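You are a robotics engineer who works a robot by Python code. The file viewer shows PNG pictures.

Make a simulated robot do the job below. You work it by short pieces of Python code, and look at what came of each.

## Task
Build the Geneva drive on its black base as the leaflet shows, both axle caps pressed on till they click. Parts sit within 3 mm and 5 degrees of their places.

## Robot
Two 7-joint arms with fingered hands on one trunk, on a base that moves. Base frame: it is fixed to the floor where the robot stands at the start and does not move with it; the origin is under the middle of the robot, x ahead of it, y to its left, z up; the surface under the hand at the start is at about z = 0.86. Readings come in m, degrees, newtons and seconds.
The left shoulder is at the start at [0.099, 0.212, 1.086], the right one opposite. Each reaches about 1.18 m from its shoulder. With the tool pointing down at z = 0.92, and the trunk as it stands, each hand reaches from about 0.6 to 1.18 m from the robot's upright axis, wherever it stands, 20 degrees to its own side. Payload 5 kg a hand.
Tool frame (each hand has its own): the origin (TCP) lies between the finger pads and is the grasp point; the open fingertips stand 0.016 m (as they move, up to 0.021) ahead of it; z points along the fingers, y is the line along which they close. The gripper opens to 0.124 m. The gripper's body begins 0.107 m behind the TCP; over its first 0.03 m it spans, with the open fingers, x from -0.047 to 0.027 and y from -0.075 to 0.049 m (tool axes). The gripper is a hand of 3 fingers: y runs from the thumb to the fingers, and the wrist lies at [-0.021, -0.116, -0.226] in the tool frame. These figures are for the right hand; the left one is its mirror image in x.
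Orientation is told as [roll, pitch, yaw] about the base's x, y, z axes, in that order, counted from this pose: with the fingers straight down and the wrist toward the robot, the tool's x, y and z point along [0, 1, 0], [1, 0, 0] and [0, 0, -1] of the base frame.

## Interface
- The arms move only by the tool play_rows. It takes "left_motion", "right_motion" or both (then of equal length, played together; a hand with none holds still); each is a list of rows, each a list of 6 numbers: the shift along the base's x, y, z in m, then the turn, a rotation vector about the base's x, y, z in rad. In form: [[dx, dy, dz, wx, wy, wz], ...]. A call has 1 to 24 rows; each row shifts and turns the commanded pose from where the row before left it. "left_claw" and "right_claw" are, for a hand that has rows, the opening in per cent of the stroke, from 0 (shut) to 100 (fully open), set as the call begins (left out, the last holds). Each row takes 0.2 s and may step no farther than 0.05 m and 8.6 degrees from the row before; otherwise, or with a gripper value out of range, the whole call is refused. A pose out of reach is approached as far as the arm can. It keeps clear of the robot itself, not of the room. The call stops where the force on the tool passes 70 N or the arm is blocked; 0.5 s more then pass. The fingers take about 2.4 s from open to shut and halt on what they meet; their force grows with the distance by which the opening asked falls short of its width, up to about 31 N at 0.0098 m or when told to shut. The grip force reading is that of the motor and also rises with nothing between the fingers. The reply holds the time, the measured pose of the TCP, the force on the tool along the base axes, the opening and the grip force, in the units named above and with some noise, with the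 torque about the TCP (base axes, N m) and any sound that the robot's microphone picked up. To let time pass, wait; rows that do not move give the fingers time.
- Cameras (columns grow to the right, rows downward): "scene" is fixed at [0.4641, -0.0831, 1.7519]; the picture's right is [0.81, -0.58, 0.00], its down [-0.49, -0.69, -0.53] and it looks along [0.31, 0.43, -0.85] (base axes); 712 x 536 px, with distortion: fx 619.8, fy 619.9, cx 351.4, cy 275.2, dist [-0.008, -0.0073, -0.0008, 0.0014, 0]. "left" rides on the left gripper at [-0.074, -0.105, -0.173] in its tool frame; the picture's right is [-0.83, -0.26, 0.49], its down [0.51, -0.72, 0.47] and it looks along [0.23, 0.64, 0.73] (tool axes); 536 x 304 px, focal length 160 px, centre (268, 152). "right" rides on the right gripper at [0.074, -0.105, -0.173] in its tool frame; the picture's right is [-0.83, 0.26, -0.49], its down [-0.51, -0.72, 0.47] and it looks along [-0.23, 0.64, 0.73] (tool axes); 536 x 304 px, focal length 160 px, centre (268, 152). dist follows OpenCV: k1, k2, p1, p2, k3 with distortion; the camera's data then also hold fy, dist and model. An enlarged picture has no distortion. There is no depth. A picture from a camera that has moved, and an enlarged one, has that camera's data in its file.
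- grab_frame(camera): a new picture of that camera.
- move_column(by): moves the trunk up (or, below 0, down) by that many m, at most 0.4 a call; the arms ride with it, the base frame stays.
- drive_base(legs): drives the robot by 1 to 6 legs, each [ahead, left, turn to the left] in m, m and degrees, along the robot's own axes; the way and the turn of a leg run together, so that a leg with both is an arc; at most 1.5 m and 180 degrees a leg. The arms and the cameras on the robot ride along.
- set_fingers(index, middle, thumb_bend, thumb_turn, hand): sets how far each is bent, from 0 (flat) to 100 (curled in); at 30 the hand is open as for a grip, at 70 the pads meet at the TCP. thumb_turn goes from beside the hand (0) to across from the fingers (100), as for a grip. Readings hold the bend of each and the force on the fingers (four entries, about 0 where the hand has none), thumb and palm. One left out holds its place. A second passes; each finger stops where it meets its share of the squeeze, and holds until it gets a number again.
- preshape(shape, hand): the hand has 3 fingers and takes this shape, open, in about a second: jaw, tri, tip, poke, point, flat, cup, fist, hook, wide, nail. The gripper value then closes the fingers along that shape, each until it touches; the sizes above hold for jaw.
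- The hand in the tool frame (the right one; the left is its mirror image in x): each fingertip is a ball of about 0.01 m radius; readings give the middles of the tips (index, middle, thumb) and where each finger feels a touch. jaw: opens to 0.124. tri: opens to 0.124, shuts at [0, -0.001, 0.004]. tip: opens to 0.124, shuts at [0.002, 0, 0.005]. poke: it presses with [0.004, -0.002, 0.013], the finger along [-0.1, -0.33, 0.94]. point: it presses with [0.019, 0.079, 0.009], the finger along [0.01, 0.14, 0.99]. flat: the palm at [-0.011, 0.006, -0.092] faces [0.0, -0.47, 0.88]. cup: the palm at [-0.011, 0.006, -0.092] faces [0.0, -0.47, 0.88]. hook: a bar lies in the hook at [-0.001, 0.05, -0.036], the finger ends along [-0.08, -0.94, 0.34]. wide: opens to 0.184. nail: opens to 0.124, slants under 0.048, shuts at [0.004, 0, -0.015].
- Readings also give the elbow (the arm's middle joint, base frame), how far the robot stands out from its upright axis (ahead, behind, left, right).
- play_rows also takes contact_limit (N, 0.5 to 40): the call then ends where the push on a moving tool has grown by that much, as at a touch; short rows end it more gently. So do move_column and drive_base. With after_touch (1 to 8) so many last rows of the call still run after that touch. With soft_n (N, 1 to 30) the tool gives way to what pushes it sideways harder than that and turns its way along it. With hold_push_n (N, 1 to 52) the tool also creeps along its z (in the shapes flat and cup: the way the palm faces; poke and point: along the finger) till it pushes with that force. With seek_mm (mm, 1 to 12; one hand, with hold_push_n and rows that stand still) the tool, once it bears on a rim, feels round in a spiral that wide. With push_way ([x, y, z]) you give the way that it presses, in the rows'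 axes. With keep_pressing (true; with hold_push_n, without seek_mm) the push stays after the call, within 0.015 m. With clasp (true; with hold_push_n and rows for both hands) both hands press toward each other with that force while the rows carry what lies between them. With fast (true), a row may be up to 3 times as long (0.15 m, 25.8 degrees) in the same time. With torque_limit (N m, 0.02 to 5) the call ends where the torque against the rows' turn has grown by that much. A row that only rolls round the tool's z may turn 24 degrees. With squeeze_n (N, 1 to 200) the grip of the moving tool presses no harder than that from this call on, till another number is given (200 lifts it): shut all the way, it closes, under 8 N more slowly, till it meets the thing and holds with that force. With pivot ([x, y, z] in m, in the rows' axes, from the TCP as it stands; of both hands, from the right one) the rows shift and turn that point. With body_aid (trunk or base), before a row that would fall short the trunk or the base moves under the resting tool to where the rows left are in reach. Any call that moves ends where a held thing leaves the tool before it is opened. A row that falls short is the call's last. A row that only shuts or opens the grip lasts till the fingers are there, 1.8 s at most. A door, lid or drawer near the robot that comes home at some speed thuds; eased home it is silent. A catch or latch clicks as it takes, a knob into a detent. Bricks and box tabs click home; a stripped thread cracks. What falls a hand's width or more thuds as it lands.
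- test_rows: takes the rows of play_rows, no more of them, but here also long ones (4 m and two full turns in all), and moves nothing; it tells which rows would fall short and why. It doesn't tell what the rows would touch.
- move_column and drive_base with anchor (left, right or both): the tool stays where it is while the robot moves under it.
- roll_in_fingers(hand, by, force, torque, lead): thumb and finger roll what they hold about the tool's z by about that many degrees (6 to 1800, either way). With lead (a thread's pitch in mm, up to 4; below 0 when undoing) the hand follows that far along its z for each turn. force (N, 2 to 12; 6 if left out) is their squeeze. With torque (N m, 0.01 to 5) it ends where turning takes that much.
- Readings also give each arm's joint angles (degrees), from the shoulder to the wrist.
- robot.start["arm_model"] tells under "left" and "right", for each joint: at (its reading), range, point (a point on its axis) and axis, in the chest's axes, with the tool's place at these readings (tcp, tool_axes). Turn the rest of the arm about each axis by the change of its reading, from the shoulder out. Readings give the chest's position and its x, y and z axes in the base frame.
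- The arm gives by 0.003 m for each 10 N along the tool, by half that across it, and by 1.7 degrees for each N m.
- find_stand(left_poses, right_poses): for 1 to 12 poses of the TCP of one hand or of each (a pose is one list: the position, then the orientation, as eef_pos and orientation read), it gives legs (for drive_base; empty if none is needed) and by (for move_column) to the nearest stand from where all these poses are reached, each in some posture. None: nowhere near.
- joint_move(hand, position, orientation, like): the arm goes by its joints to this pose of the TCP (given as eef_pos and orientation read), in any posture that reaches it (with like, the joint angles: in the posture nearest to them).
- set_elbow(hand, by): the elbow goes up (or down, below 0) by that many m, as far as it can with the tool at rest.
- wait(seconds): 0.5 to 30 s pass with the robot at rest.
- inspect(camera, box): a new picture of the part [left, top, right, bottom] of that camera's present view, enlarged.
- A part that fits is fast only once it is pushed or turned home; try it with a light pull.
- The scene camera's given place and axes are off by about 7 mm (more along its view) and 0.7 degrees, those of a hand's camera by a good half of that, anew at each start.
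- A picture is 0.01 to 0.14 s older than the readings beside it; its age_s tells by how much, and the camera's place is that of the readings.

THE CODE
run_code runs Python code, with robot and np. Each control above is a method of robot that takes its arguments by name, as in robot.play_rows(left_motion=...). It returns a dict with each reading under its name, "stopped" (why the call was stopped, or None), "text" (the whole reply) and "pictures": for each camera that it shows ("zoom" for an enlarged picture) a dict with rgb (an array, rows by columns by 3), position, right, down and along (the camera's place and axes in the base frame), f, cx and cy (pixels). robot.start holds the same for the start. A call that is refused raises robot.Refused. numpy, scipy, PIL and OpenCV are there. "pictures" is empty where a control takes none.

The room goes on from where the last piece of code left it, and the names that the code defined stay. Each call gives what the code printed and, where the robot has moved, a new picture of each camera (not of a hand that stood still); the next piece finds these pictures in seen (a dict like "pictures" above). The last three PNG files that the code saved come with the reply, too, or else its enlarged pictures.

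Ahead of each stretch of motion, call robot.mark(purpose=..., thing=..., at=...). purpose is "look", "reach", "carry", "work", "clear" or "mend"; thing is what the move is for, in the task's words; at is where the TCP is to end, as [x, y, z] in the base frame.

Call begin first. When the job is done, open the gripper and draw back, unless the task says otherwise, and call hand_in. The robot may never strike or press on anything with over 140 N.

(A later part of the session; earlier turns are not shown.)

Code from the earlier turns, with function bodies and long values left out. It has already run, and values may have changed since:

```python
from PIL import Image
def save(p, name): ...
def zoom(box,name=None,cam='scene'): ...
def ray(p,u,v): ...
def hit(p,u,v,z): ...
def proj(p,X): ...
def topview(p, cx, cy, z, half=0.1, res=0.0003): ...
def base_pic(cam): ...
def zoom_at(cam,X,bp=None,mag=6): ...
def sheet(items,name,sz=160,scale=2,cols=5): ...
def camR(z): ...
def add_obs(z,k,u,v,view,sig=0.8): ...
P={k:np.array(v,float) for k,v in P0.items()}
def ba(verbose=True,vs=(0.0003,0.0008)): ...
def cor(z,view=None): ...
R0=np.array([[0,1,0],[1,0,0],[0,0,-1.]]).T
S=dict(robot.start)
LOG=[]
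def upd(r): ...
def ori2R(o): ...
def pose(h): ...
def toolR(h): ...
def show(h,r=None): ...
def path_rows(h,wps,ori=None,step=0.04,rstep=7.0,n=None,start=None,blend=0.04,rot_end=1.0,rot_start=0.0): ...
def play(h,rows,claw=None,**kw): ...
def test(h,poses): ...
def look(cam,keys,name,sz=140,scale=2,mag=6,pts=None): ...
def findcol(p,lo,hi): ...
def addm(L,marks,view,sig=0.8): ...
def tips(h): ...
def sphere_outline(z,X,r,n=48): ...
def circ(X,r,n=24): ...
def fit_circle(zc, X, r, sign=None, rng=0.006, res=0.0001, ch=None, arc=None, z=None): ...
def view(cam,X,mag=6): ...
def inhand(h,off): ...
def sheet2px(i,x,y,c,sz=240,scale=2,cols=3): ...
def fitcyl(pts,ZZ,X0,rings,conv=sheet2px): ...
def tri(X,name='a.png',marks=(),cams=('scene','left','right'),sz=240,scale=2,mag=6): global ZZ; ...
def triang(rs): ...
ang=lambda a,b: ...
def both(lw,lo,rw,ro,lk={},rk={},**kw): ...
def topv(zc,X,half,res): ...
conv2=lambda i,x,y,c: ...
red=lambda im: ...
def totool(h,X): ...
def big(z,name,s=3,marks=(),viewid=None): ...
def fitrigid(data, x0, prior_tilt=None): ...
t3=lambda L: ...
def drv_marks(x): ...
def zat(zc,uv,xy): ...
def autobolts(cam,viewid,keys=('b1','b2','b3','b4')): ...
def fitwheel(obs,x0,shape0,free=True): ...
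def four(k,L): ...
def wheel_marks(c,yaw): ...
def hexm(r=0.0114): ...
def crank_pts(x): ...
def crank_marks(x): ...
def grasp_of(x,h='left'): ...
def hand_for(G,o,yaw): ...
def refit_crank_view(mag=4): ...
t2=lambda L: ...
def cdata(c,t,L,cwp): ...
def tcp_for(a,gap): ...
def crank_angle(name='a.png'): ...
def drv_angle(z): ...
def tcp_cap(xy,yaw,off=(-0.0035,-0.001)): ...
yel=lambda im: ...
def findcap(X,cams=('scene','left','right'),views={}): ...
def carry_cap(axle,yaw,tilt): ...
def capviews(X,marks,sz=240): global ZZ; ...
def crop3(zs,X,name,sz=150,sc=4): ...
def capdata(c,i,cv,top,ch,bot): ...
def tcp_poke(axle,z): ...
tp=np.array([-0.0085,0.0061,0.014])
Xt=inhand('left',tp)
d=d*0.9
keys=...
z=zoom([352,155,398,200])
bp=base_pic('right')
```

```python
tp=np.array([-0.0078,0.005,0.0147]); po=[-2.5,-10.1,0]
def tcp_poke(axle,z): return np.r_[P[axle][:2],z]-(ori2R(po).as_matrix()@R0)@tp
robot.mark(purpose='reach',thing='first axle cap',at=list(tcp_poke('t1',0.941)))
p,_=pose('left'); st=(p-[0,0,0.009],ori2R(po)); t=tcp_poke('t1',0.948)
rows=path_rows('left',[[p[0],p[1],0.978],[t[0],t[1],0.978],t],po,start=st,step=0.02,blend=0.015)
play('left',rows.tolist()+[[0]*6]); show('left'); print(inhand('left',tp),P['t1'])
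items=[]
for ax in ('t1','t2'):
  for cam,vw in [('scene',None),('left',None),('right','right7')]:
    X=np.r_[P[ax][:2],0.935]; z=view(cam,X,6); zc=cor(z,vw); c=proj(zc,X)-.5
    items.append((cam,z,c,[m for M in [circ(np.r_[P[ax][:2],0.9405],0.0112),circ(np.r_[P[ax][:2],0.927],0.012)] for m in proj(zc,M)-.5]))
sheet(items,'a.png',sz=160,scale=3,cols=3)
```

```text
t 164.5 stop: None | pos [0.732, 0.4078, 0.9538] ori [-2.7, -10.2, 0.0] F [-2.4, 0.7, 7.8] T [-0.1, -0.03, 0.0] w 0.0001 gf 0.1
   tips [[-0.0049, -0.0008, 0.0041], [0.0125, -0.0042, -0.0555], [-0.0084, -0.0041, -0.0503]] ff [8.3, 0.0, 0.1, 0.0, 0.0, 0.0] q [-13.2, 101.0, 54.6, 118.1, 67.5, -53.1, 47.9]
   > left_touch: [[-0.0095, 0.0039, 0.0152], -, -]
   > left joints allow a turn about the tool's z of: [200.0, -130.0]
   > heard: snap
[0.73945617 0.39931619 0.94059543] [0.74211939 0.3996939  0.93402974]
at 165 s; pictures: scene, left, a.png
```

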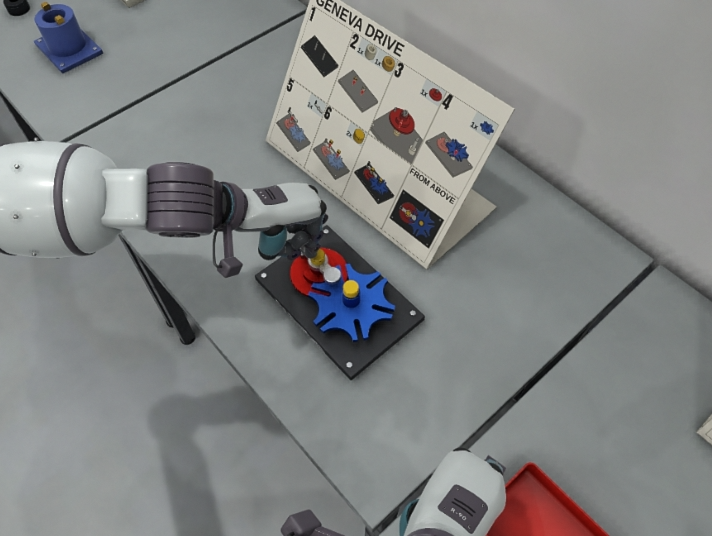

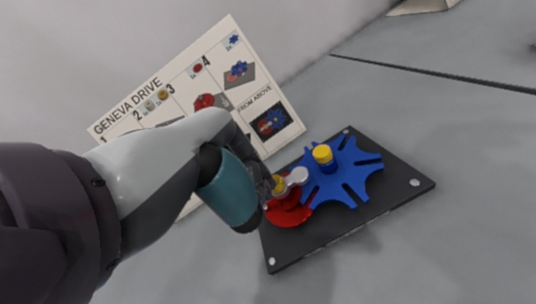

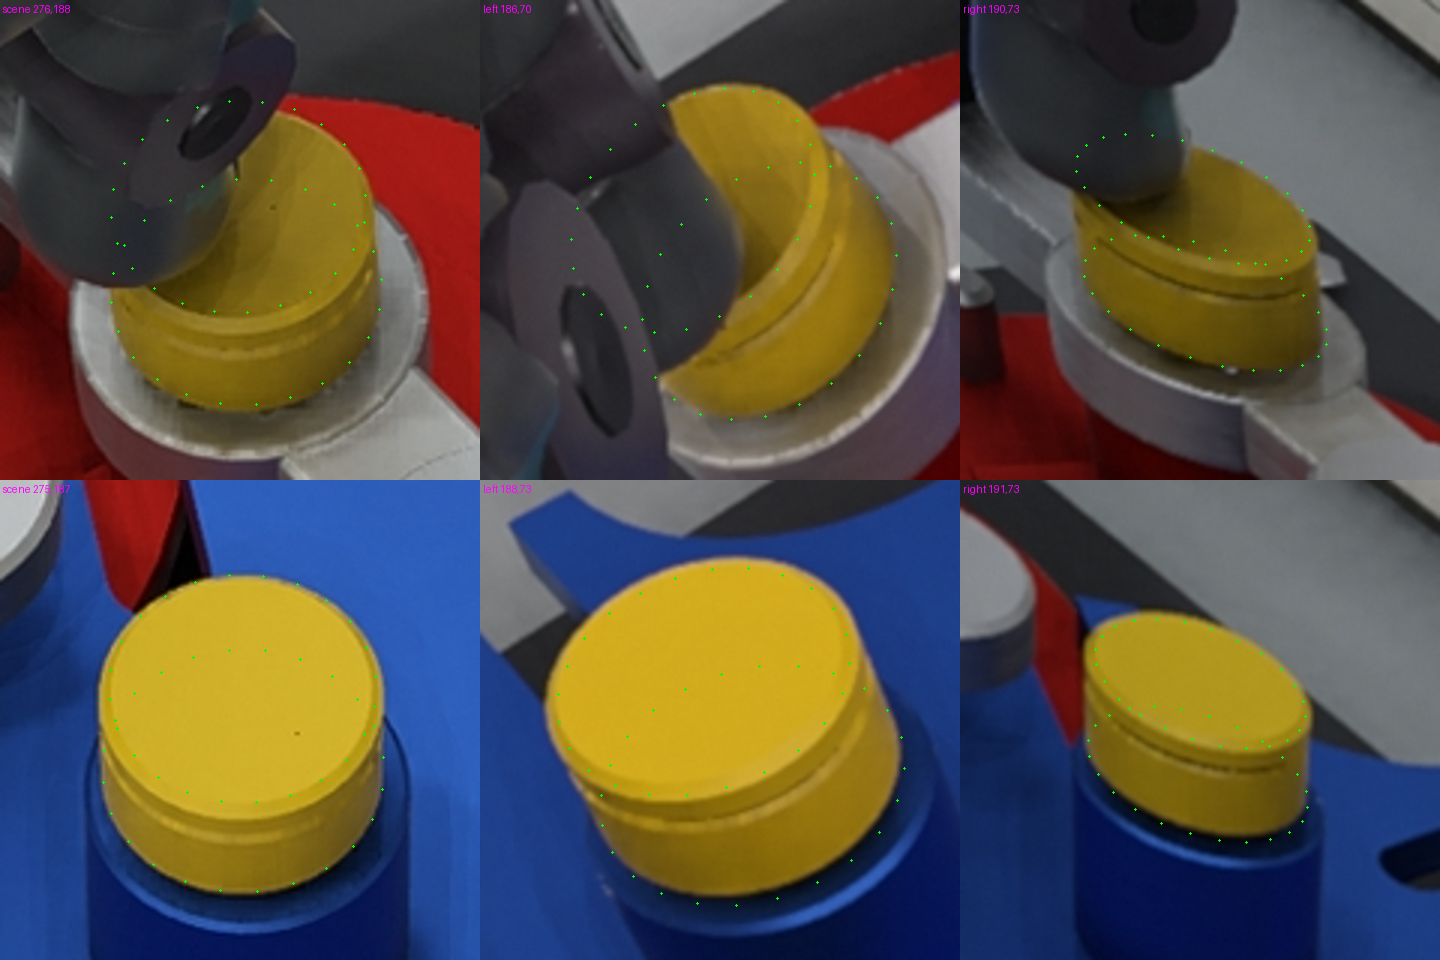

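```python
robot.mark(purpose='reach',thing='first axle cap',at=[0.744,0.403,0.923])
oc=[0,-2.5,5.6]; cap_t=np.array([-0.0035,-0.002,-0.017])
def tcp_on(axle,o,z): return np.r_[P[axle][:2]-((ori2R(o).as_matrix()@R0)@cap_t)[:2],z]
p,_=pose('left'); t=tcp_on('t1',oc,0.982)
play('left',path_rows('left',[[p[0],p[1],0.968],t],oc,step=0.012,blend=0.008,rot_start=0.3)); show('left')
upd(robot.preshape(shape='nail',hand='left'))
rows=path_rows('left',[tcp_on('t1',oc,0.945)],oc,n=10)
play('left',rows,claw=29); show('left')
rows=path_rows('left',[tcp_on('t1',oc,0.9228)],oc,step=0.008)
play('left',rows.tolist()+[[0]*6]); show('left'); print(totool('left',np.r_[P['t1'][:2],0.94]))
capviews(np.r_[P['t1'][:2],0.935],[tips('left')[0],tips('left')[2]])
```

```text
t 166.0 stop: None | pos [0.7475, 0.4043, 0.9775] ori [0.4, -2.4, 5.5] F [0.1, -0.5, 0.5] T [-0.01, -0.03, 0.0] w 0.0001 gf 0.1
   tips [[-0.005, 0.0009, 0.0041], [0.0125, -0.0042, -0.0555], [-0.0084, -0.0041, -0.0503]] ff [0.0, 0.0, 0.0, 0.1, 0.1, 0.0] q [-12.0, 108.8, 55.8, 112.8, 74.1, -63.2, 50.4]
   > left joints allow a turn about the tool's z of: [200.0, -140.0]
t 169.3 stop: None | pos [0.7429, 0.4028, 0.9442] ori [-0.2, -2.5, 5.6] F [0.4, 0.3, 0.3] T [-0.01, -0.01, 0.01] w 0.0352 gf 0.1
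   tips [[-0.0044, 0.0265, -0.0154], [0.0123, -0.0043, -0.0569], [-0.0027, -0.028, -0.0166]] ff [0.0, 0.0, 0.0, 0.0, 0.0, 0.0] q [-13.7, 108.0, 54.0, 114.2, 71.2, -60.4, 52.6]
   > left joints allow a turn about the tool's z of: [200.0, -130.0]
t 170.4 stop: None | pos [0.7465, 0.4033, 0.9246] ori [-0.1, -2.4, 5.7] F [0.5, 0.6, -0.7] T [0.04, 0.01, 0.0] w 0.0354 gf 0.0
   tips [[-0.0041, 0.0281, -0.0148], [0.013, -0.0039, -0.0566], [-0.0027, -0.028, -0.0166]] ff [0.0, 0.0, 0.1, 0.1, 0.1, 0.1] q [-15.8, 107.8, 54.1, 114.4, 69.3, -59.2, 53.6]
   > left joints allow a turn about the tool's z of: [200.0, -130.0]
[-0.00318038 -0.00406808 -0.0155785 ]
at 170 s; pictures: scene, left, a.png
```

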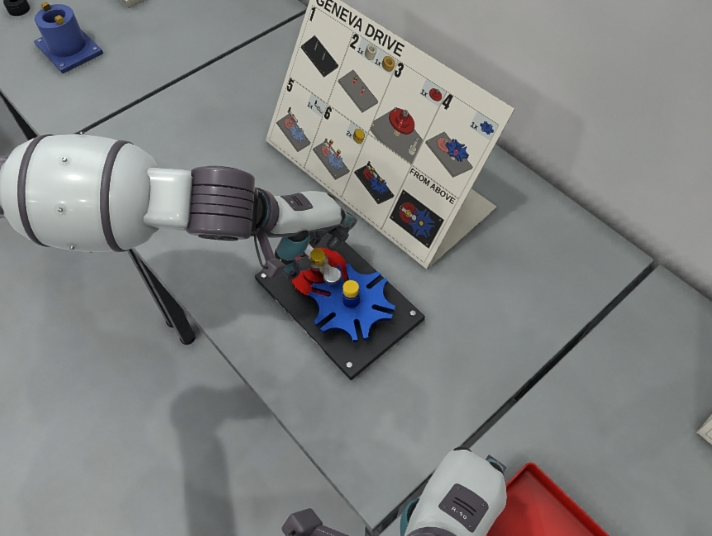

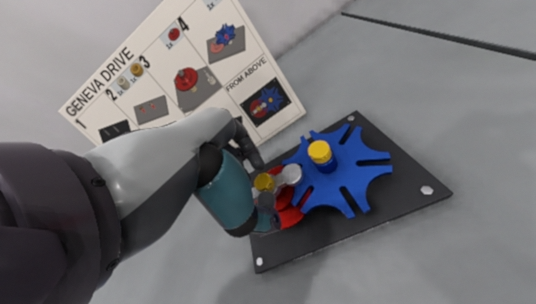

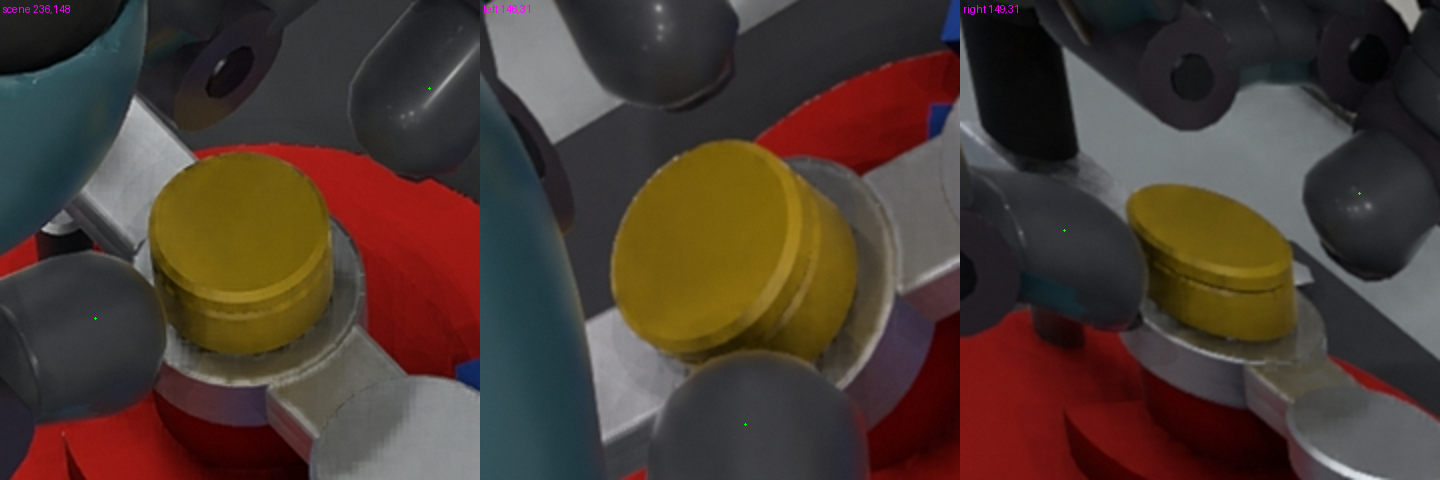

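```python
robot.mark(purpose='work',thing='first axle cap',at=[0.745,0.403,0.922])
play('left',[[-0.001,0,-0.0015,0,0,0],[-0.0006,0,-0.0015,0,0,0],[0]*6]); show('left')
play('left',[[0]*6]*6,claw=0,squeeze_n=9); show('left')
play('left',[[0,0,0.001,0,0,0]]*6,contact_limit=3); show('left')
items=[]
for cam,vw in [('scene',None),('left',None),('right','right7')]:
    X=np.r_[P['t1'][:2],0.935]; z=view(cam,X,6); zc=cor(z,vw); c=proj(zc,X)-.5
    items.append((cam,z,c,[m for M in [circ(np.r_[P['t1'][:2],0.9405],0.0112),circ(np.r_[P['t1'][:2],0.927],0.012)] for m in proj(zc,M)-.5]))
sheet(items,'a.png',sz=160,scale=3,cols=3)
```

```text
t 171.4 stop: None | pos [0.7436, 0.403, 0.9204] ori [-0.2, -2.5, 5.7] F [0.1, 0.3, 0.7] T [0.02, -0.01, -0.02] w 0.0354 gf 0.0
   tips [[-0.0041, 0.0281, -0.0148], [0.013, -0.0039, -0.0566], [-0.0027, -0.028, -0.0166]] ff [0.0, 0.0, 0.1, 0.1, 0.0, 0.0] q [-16.0, 107.6, 53.9, 114.6, 68.9, -59.0, 53.8]
   > left joints allow a turn about the tool's z of: [210.0, -130.0]
t 173.8 stop: None | pos [0.7437, 0.4029, 0.9204] ori [-0.2, -2.5, 5.7] F [0.8, 0.0, 0.3] T [0.01, 0.02, -0.04] w 0.0183 gf 9.3
   tips [[-0.0043, 0.0174, -0.0136], [0.0131, -0.0027, -0.0707], [-0.0033, -0.0217, -0.0165]] ff [7.3, 0.0, 0.1, 0.0, 7.3, 0.0] q [-16.0, 107.6, 53.9, 114.6, 68.9, -59.0, 53.8]
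   > left_mean force: [0.27, -0.16, -0.01]
   > left_touch: [[-0.004, 0.0105, -0.0149], -, [-0.003, -0.0128, -0.0159]]
   > right_mean force: [-0.12, 0.05, 0.05]
   > left joints allow a turn about the tool's z of: [210.0, -130.0]
t 175.3 stop: stopped in row 5 (left hand): the force on the tool changed by as much as was asked; the commanded pose now lies on the row's line, as far along as the tool got | pos [0.7449, 0.4026, 0.9201] ori [-0.2, -2.5, 5.7] F [0.2, -1.0, 0.5] T [0.02, 0.01, -0.02] w 0.0173 gf 9.2
   tips [[-0.0055, 0.0171, -0.0139], [0.0131, -0.0027, -0.0707], [-0.0033, -0.0217, -0.0165]] ff [7.0, 0.1, 0.0, 0.0, 7.2, 0.0] q [-15.9, 107.6, 53.9, 114.6, 69.0, -59.0, 53.8]
   > left_touch: [[-0.0035, 0.0095, -0.0149], -, [-0.0026, -0.0143, -0.016]]
   > left joints allow a turn about the tool's z of: [200.0, -130.0]
   > stopped in row 5 (left hand): the force on the tool changed by as much as was asked; the commanded pose now lies on the row's line, as far along as the tool got
at 175 s; pictures: scene, left, a.png
```

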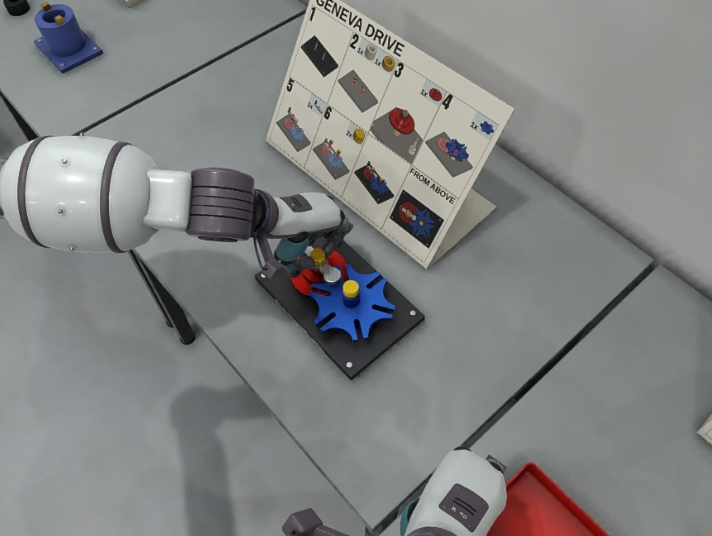

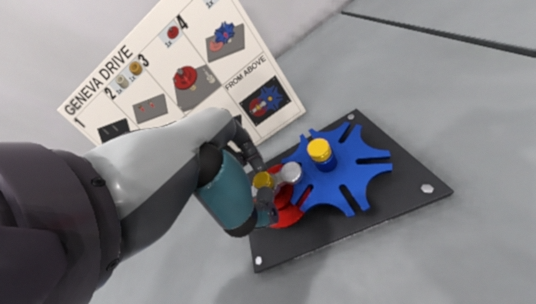

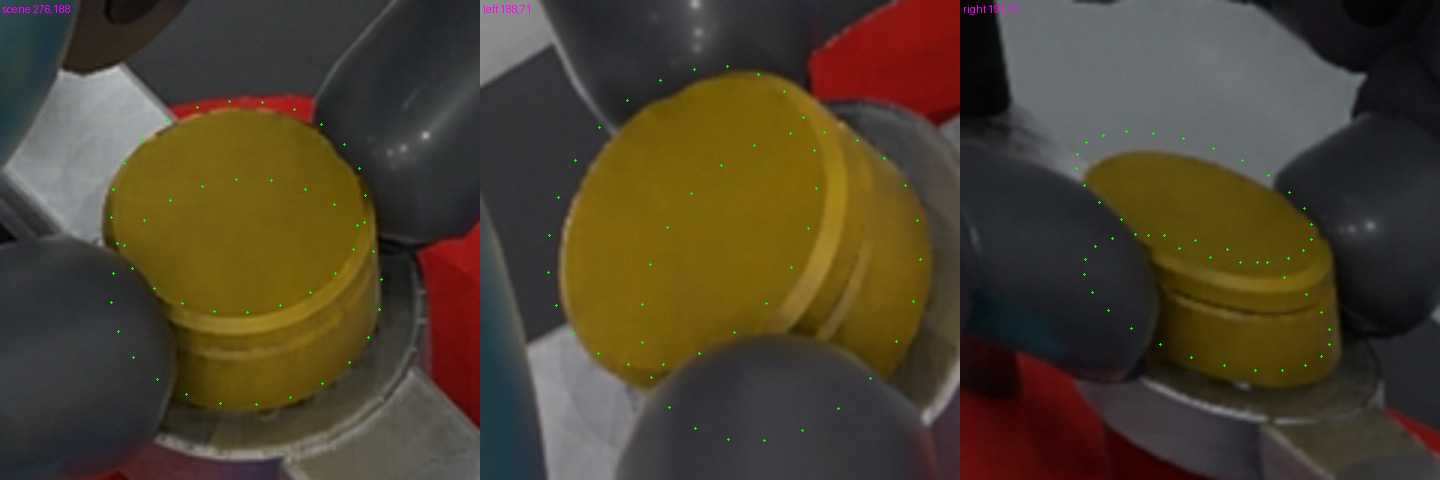

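```python
robot.mark(purpose='reach',thing='second axle cap',at=[0.752,0.324,0.921])
play('left',[[0]*6],claw=29); show('left')
p,_=pose('left'); t=tcp_on('t2',oc,0.9212)
rows=path_rows('left',[[p[0]-0.001,p[1],0.953],[t[0]-0.001,t[1],0.953],t-[0.001,0,0]],oc,step=0.016,blend=0.012)
play('left',rows.tolist()+[[0]*6]); show('left'); e=totool('left',np.r_[P['t2'][:2],0.94]); print(e)
robot.mark(purpose='work',thing='second axle cap',at=[0.752,0.324,0.922])
d=t-pose('left')[0]; d=d if np.linalg.norm(d)>0.0015 else d*0
play('left',[list(d)+[0,0,0]]+[[0]*6]*6,claw=0,squeeze_n=9); show('left')
play('left',[[0,0,0.001,0,0,0]]*6,contact_limit=3); show('left')
items=[]
for cam,vw in [('scene',None),('left',None),('right','right7')]:
    X=np.r_[P['t2'][:2],0.935]; z=view(cam,X,6); zc=cor(z,vw); c=proj(zc,X)-.5
    items.append((cam,z,c,[m for M in [circ(np.r_[P['t2'][:2],0.9405],0.0112),circ(np.r_[P['t2'][:2],0.927],0.012)] for m in proj(zc,M)-.5]))
sheet(items,'a.png',sz=160,scale=3,cols=3)
```

```text
t 176.7 stop: None | pos [0.7449, 0.4027, 0.9205] ori [-0.2, -2.5, 5.7] F [-0.2, 0.0, -0.5] T [-0.03, -0.02, 0.03] w 0.0366 gf 0.0
   tips [[-0.004, 0.0275, -0.0143], [0.013, -0.0039, -0.0581], [-0.0034, -0.0294, -0.0156]] ff [0.0, 0.0, 0.0, 0.0, 0.0, 0.0] q [-15.8, 107.6, 53.9, 114.5, 69.1, -59.0, 53.7]
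   > left_mean force: [-0.31, -0.21, -0.62]
   > right_mean force: [0.15, -0.2, -0.13]
   > left joints allow a turn about the tool's z of: [200.0, -130.0]
t 179.3 stop: None | pos [0.7508, 0.3266, 0.9206] ori [0.2, -2.5, 5.6] F [-0.2, 0.5, 0.2] T [0.03, 0.02, -0.01] w 0.0366 gf 0.0
   tips [[-0.004, 0.0275, -0.0143], [0.0141, -0.005, -0.057], [-0.0034, -0.0294, -0.0156]] ff [0.0, 0.1, 0.1, 0.0, 0.0, 0.0] q [-17.7, 115.5, 54.4, 117.2, 66.3, -60.2, 64.9]
   > left joints allow a turn about the tool's z of: [210.0, -120.0]
[-0.00612589 -0.00050115 -0.01946186]
t 181.2 stop: None | pos [0.7526, 0.3239, 0.922] ori [0.2, -2.3, 5.6] F [1.6, 0.6, -0.4] T [-0.02, 0.03, -0.02] w 0.0169 gf 9.7
   tips [[-0.0052, 0.0166, -0.0135], [0.0131, -0.0046, -0.0645], [-0.0029, -0.0203, -0.0174]] ff [8.7, 0.1, 0.0, 0.1, 7.0, 0.0] q [-17.7, 115.9, 54.4, 117.1, 66.4, -60.3, 65.2]
   > left_mean force: [0.96, 0.11, 0.09]
   > left_touch: [[-0.0042, 0.0103, -0.0153], -, [-0.0041, -0.0133, -0.0168]]
   > right_mean force: [-0.12, 0.16, 0.15]
   > left joints allow a turn about the tool's z of: [210.0, -120.0]
t 182.5 stop: stopped in row 4 (left hand): the force on the tool changed by as much as was asked; the commanded pose now lies on the row's line, as far along as the tool got | pos [0.7532, 0.3242, 0.9221] ori [0.3, -2.5, 5.6] F [0.2, -0.3, -1.4] T [0.04, -0.01, -0.02] w 0.0157 gf 9.0
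   tips [[-0.0052, 0.0166, -0.0135], [0.0131, -0.0019, -0.0717], [-0.0035, -0.0221, -0.0167]] ff [8.4, 0.0, 0.1, 0.1, 8.1, 0.0] q [-17.5, 115.9, 54.3, 117.1, 66.5, -60.3, 65.2]
   > left_touch: [[-0.0043, 0.0098, -0.0147], -, [-0.0033, -0.0136, -0.0159]]
   > left joints allow a turn about the tool's z of: [210.0, -120.0]
   > stopped in row 4 (left hand): the force on the tool changed by as much as was asked; the commanded pose now lies on the row's line, as far along as the tool got
at 183 s; pictures: scene, left, a.png
```

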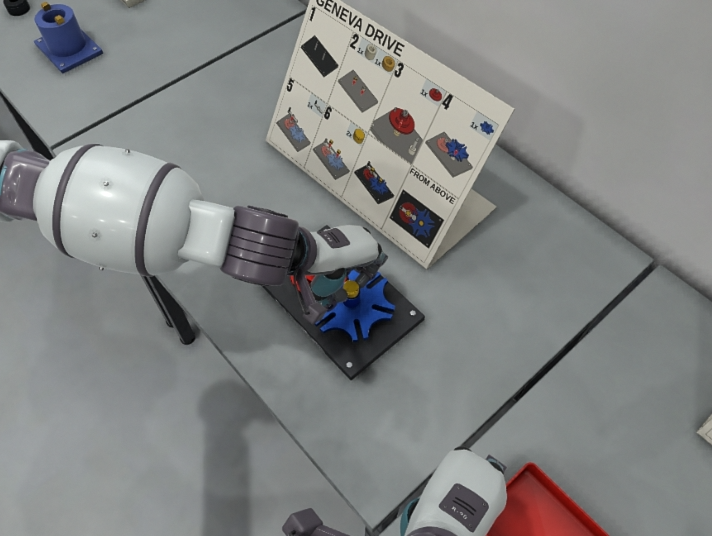

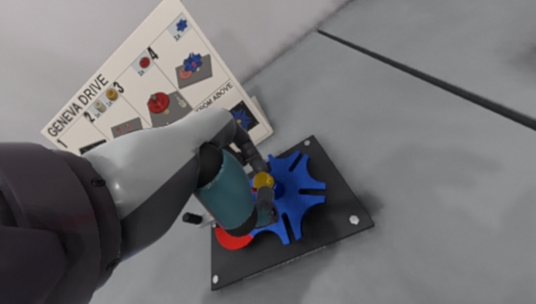

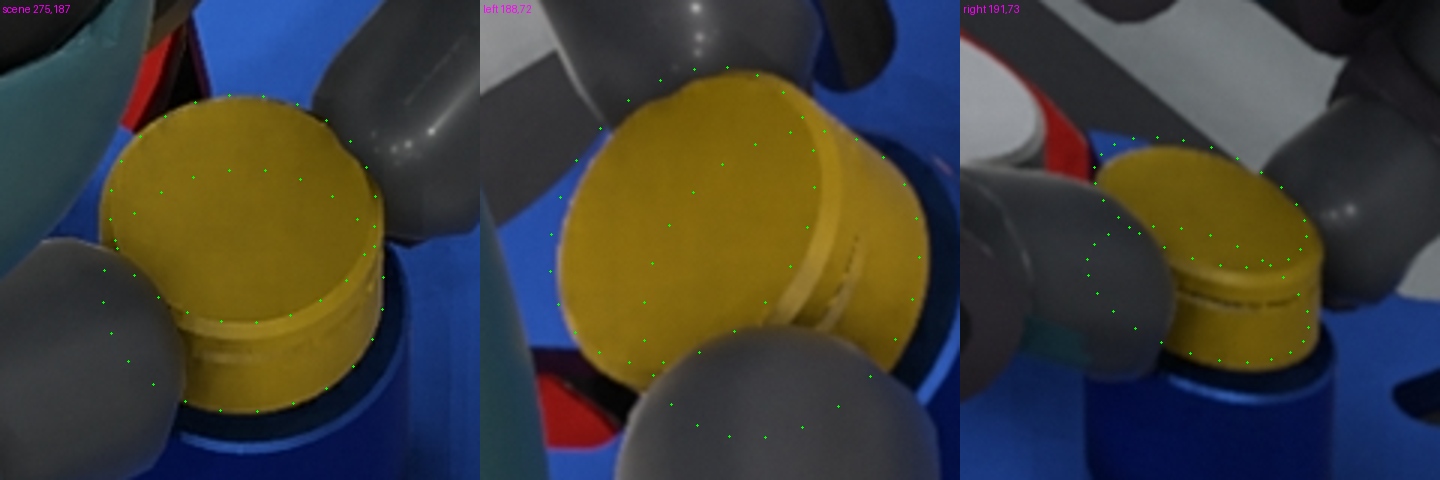

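```python
print(pose('left'))
print(pose('right'))
```

```text
(array([0.7532, 0.3242, 0.9221]), Rotation.from_matrix(array([[ 0.99428016, -0.09780886, -0.04289967],
                            [ 0.09749002,  0.99519147, -0.00946742],
                            [ 0.04361939,  0.00523098,  0.99903453]])))
(array([ 0.6205, -0.0275,  1.0589]), Rotation.from_matrix(array([[ 0.9668175 , -0.25540658, -0.00560387],
                            [ 0.2554442 ,  0.96679436,  0.00754538],
                            [ 0.00349065, -0.00872648,  0.99995583]])))
at 183 s; pictures: none, as the robot has not moved
```

```python
robot.mark(purpose='clear',thing='axle cap',at=[0.56,0.52,1.10])
play('left',[[0]*6],claw=29); show('left')
rows=path_rows('left',[[0.7532,0.3242,0.995]],step=0.02)
play('left',rows); show('left')
rows=path_rows('left',[[0.72,0.35,1.06],[0.56,0.52,1.10]],ori=[0,0,5],step=0.04)
play('left',rows,claw=100); show('left')
```

```text
t 184.0 stop: None | pos [0.751, 0.3221, 0.9239] ori [0.3, -2.5, 5.6] F [0.3, 0.3, 0.2] T [0.07, 0.02, 0.02] w 0.0372 gf 0.1
   tips [[-0.0038, 0.0277, -0.0144], [0.0131, -0.0045, -0.058], [-0.0029, -0.0286, -0.0172]] ff [0.0, 0.0, 0.0, 0.0, 0.0, 0.0] q [-17.5, 115.9, 54.3, 117.2, 66.5, -60.3, 65.2]
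   > left_mean force: [0.63, -0.5, -0.5]
   > right_mean force: [0.14, 0.13, -0.03]
   > left joints allow a turn about the tool's z of: [210.0, -120.0]
t 185.5 stop: None | pos [0.7529, 0.3256, 0.9951] ori [0.2, -2.5, 5.6] F [0.1, -0.1, -0.2] T [0.02, 0.0, 0.01] w 0.0366 gf 0.1
   tips [[-0.0038, 0.0277, -0.0144], [0.0123, -0.0038, -0.057], [-0.0034, -0.0289, -0.0159]] ff [0.0, 0.0, 0.0, 0.1, 0.0, 0.1] q [-11.7, 116.6, 55.9, 114.8, 74.2, -63.9, 59.9]
   > left joints allow a turn about the tool's z of: [210.0, -130.0]
t 187.9 stop: None | pos [0.5604, 0.5175, 1.0998] ori [-0.1, -0.4, 5.1] F [-0.9, 0.2, -1.0] T [-0.05, -0.02, -0.01] w 0.1123 gf 0.1
   tips [[-0.001, 0.0706, 0.0026], [0.0123, -0.0038, -0.057], [-0.0001, -0.0733, 0.0018]] ff [0.1, 0.0, 0.0, 0.1, 0.0, 0.0] q [10.8, 86.2, 62.3, 119.5, 85.4, -91.7, 30.1]
   > left joints allow a turn about the tool's z of: [190.0, -160.0]
at 188 s; pictures: scene, left
```

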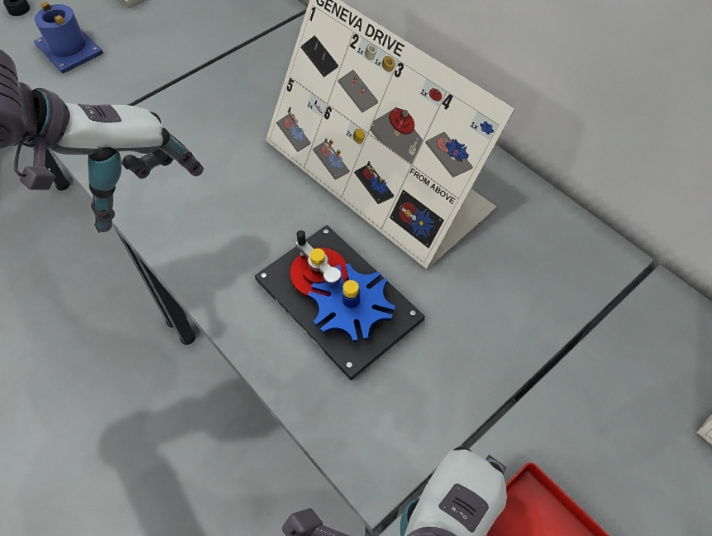

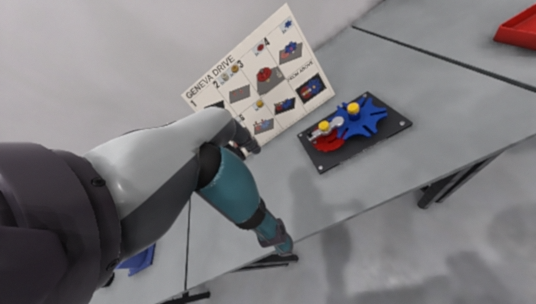

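```python
CA=[95]; zS=crank_angle(); print(drv_angle(zS))
```

```text
cw [0.7455 0.3646 0.923 ] ring [0.7425 0.398  0.923 ] angle 95.3 about HEX 96.1
pin [0.7372 0.4405 0.8975] disc [0.7431 0.4005 0.8865] driver 98.3
None
at 190 s; pictures: a.png
```

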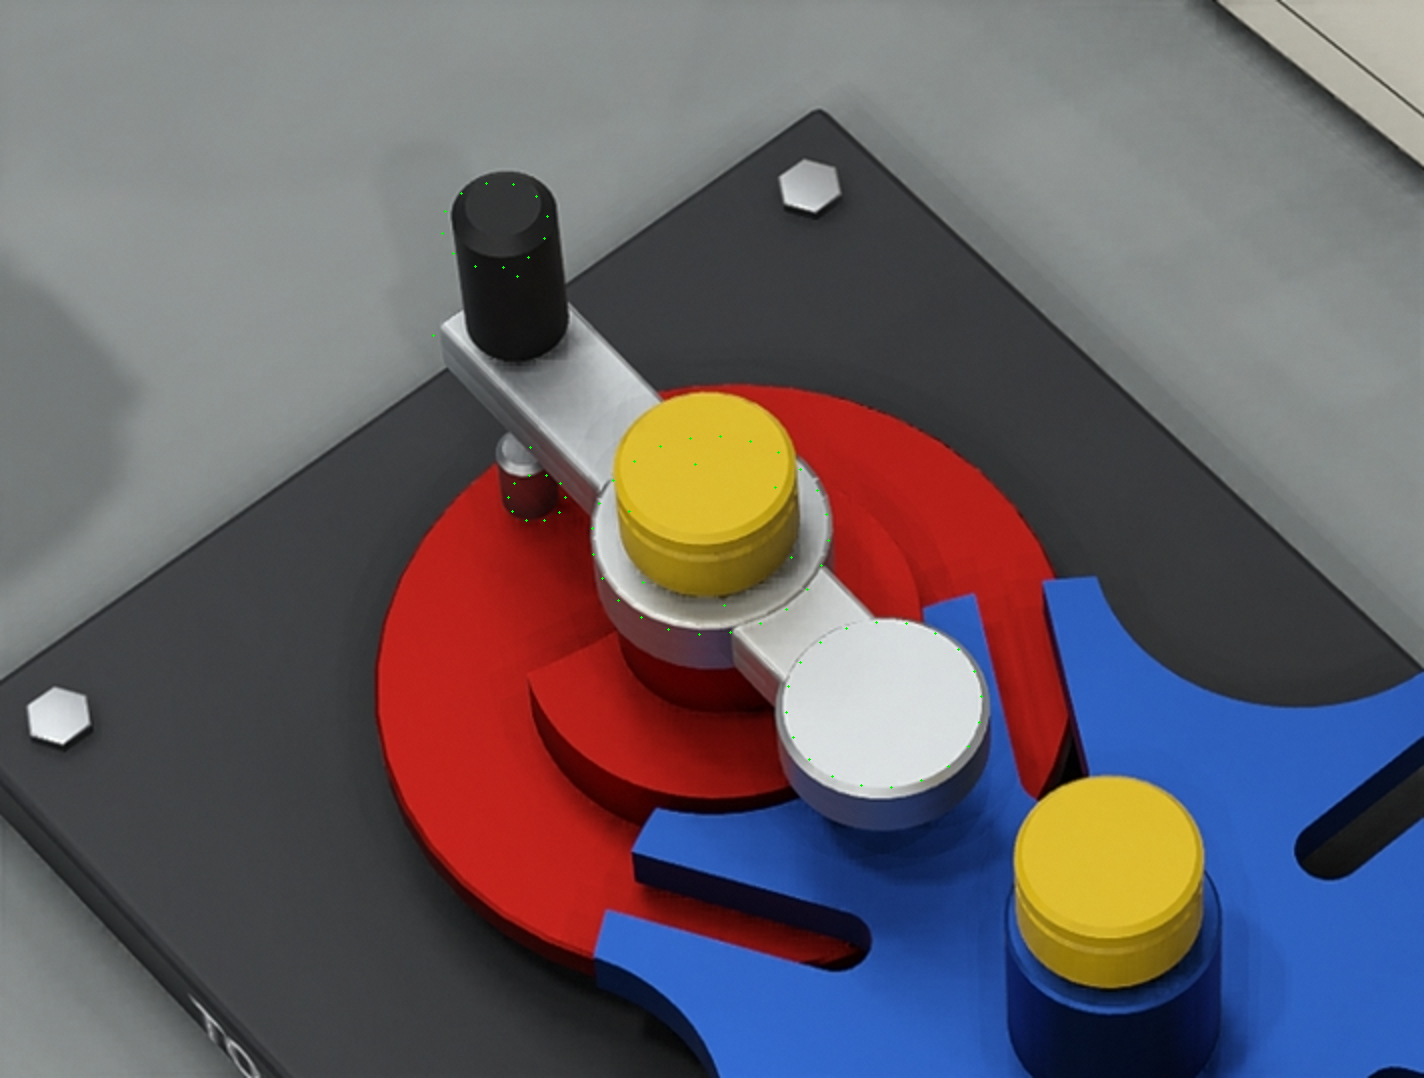

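```python
c=np.r_[P['t2'][:2],0.896]
z=view('scene',np.r_[(np.array(P['t2'][:2])*2+np.array(P['t1'][:2]))/3,0.9],3.5)
big(z,'w.png',2,wheel_marks(c,5.65))
r=robot.inspect(camera='scene',box=[340,150,460,255])
Image.fromarray(r['pictures']['zoom']['rgb']).resize((1200,1050),Image.BICUBIC).save('l.png')
r=robot.inspect(camera='scene',box=[260,0,520,270])
Image.fromarray(r['pictures']['zoom']['rgb']).resize((1300,1350),Image.BICUBIC).save('l2.png')
```

```text
at 194 s; pictures: w.png, l.png, l2.png
```

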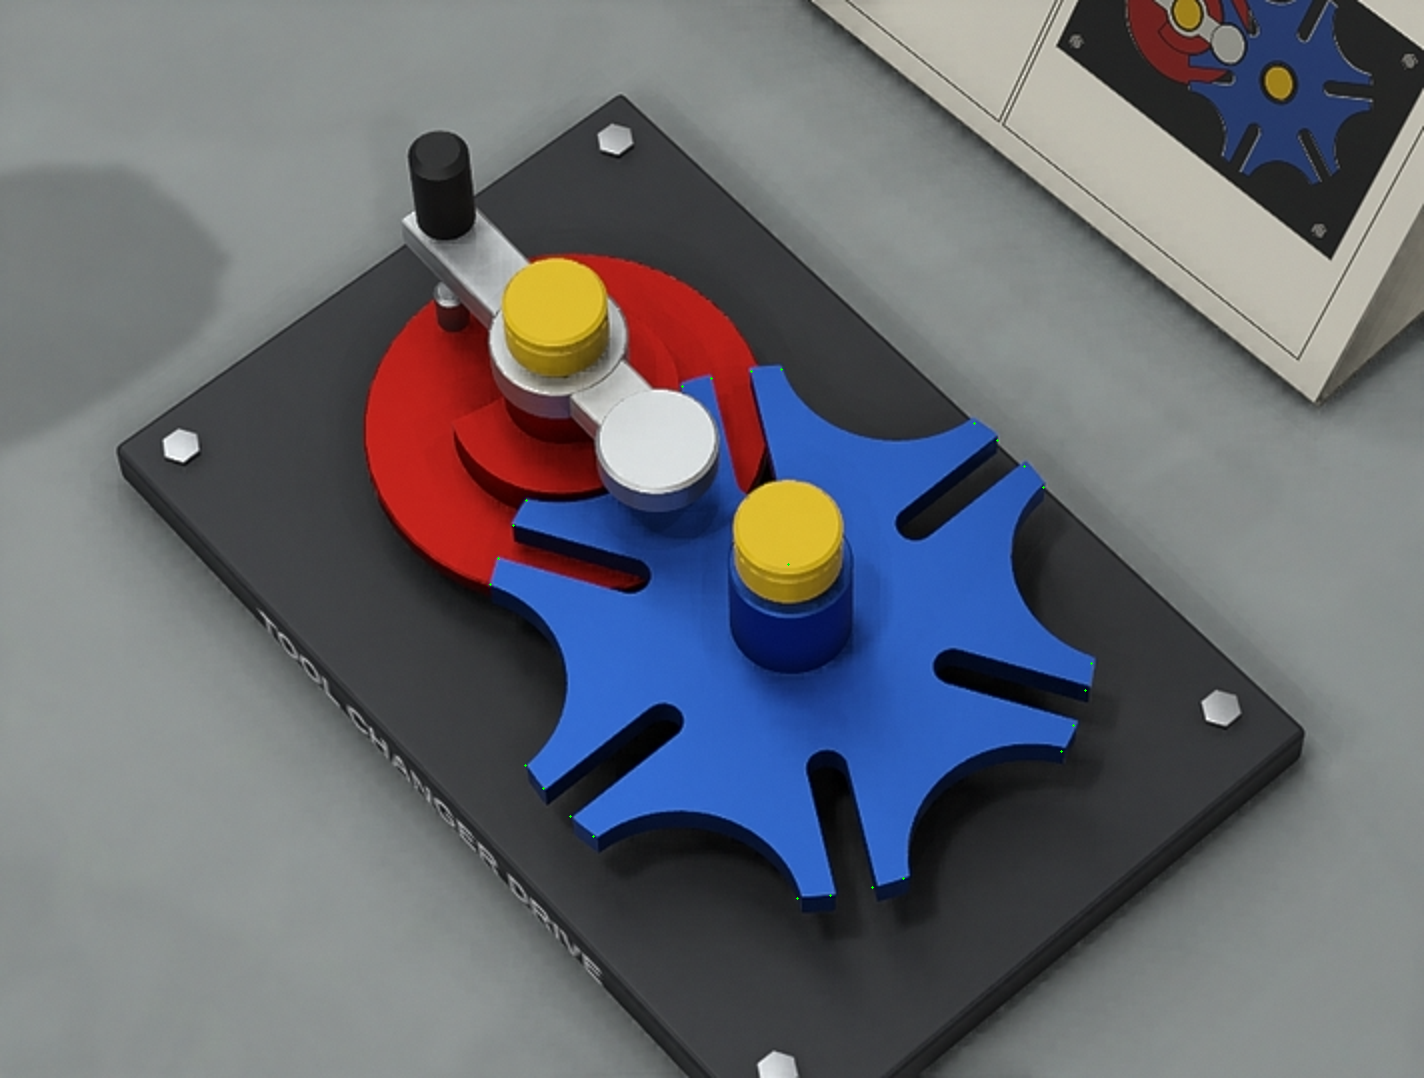

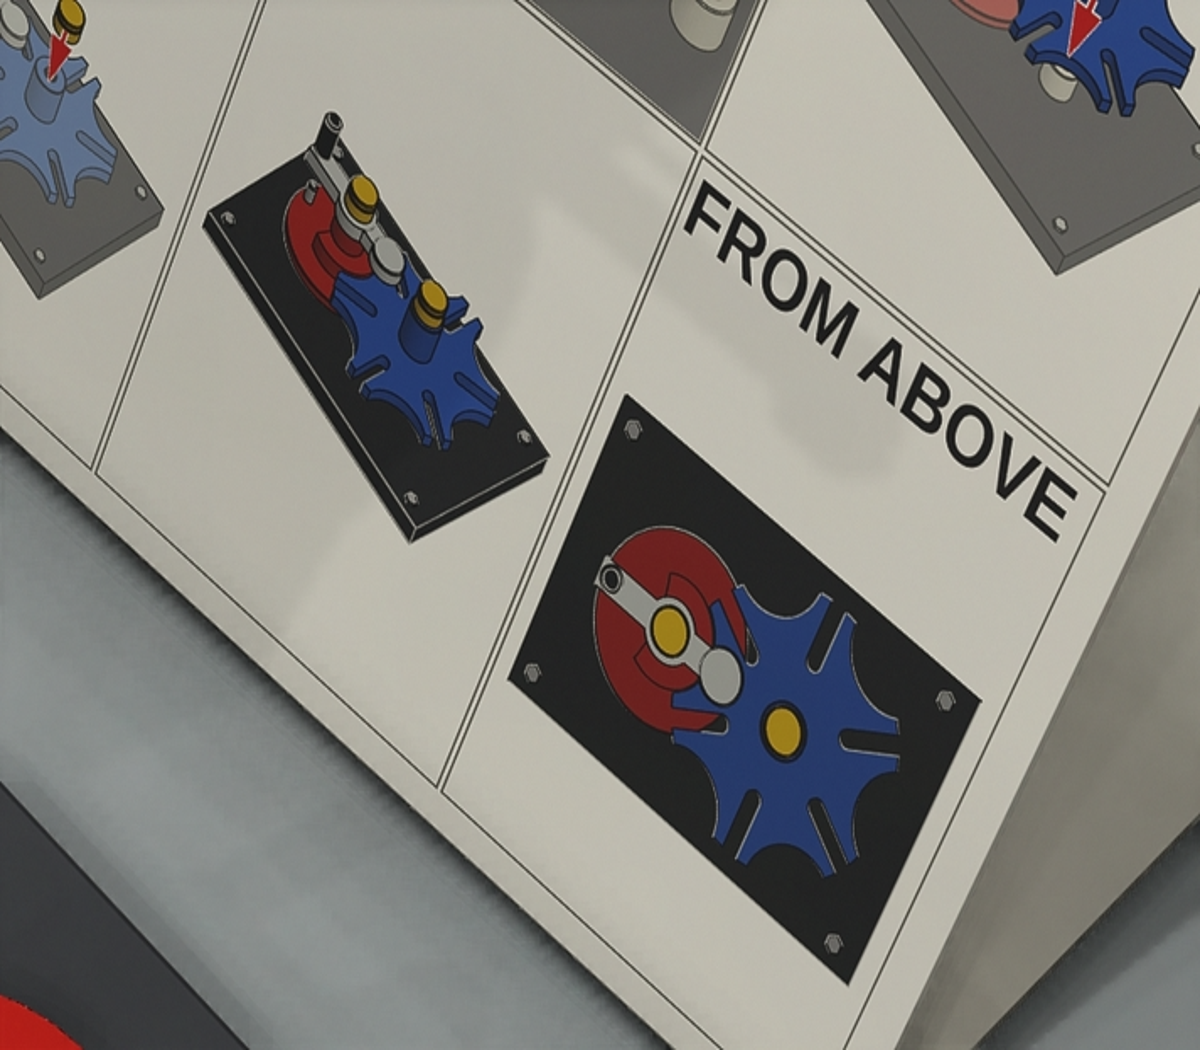

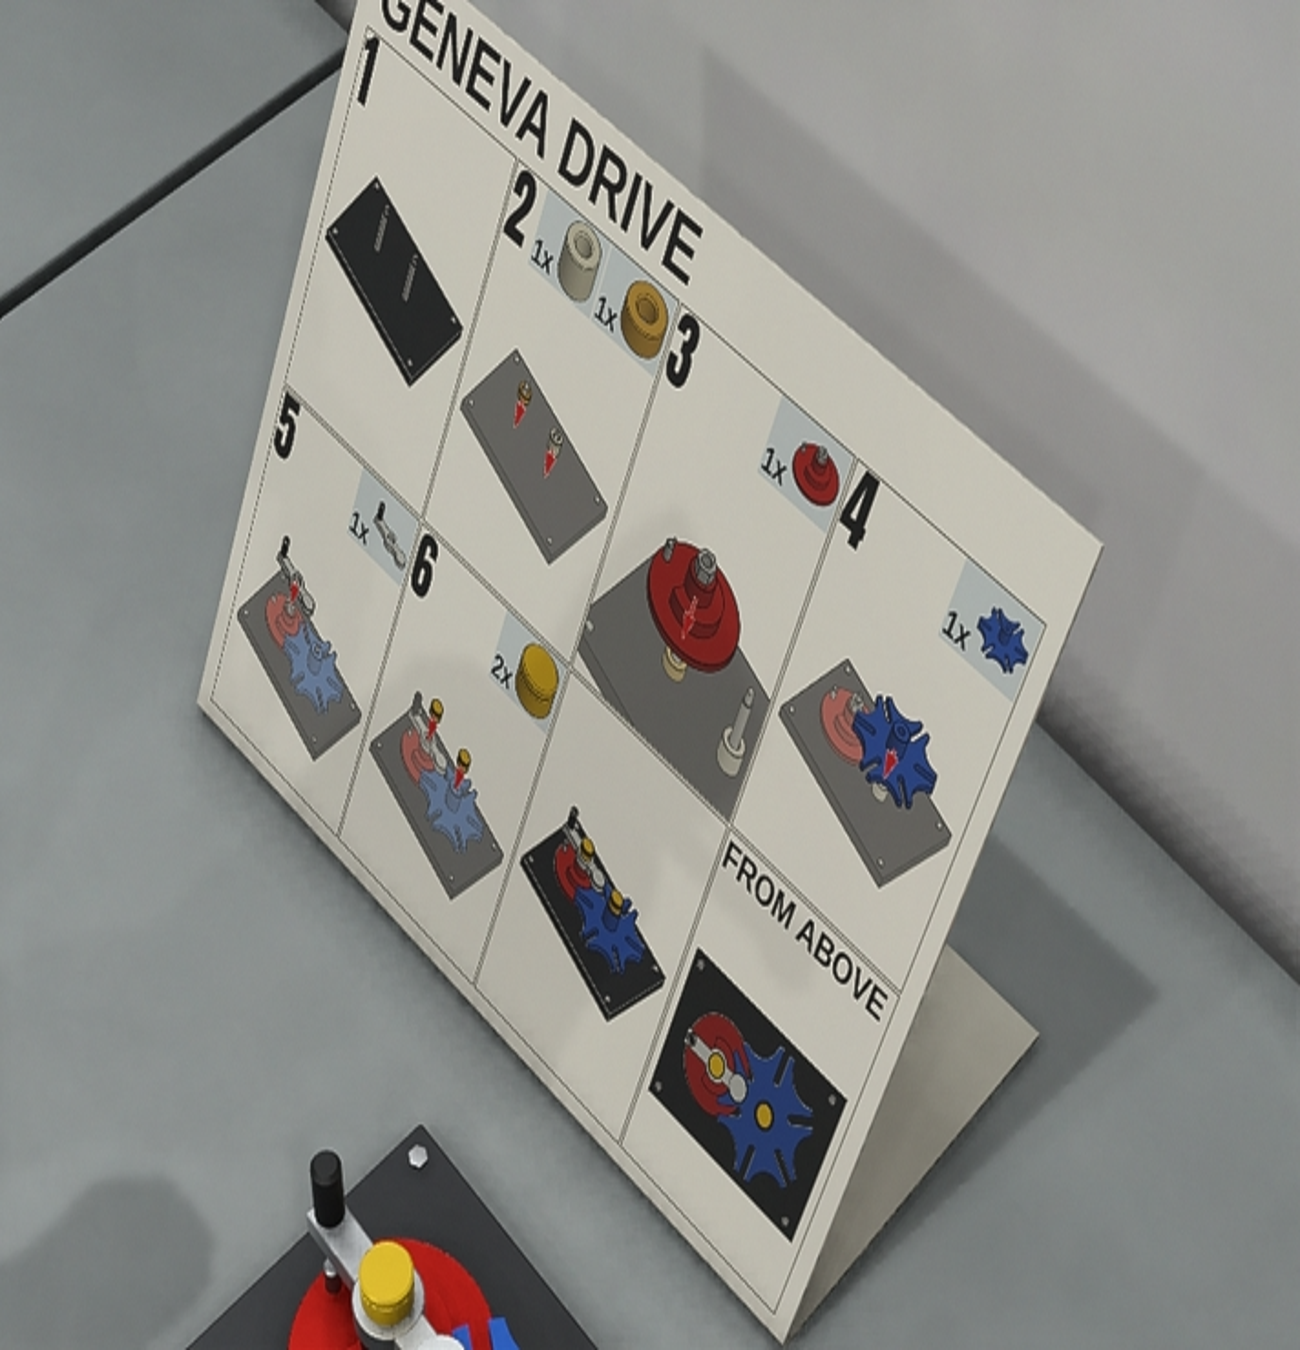

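Request:
hand_in()

```text
Handed in.
```

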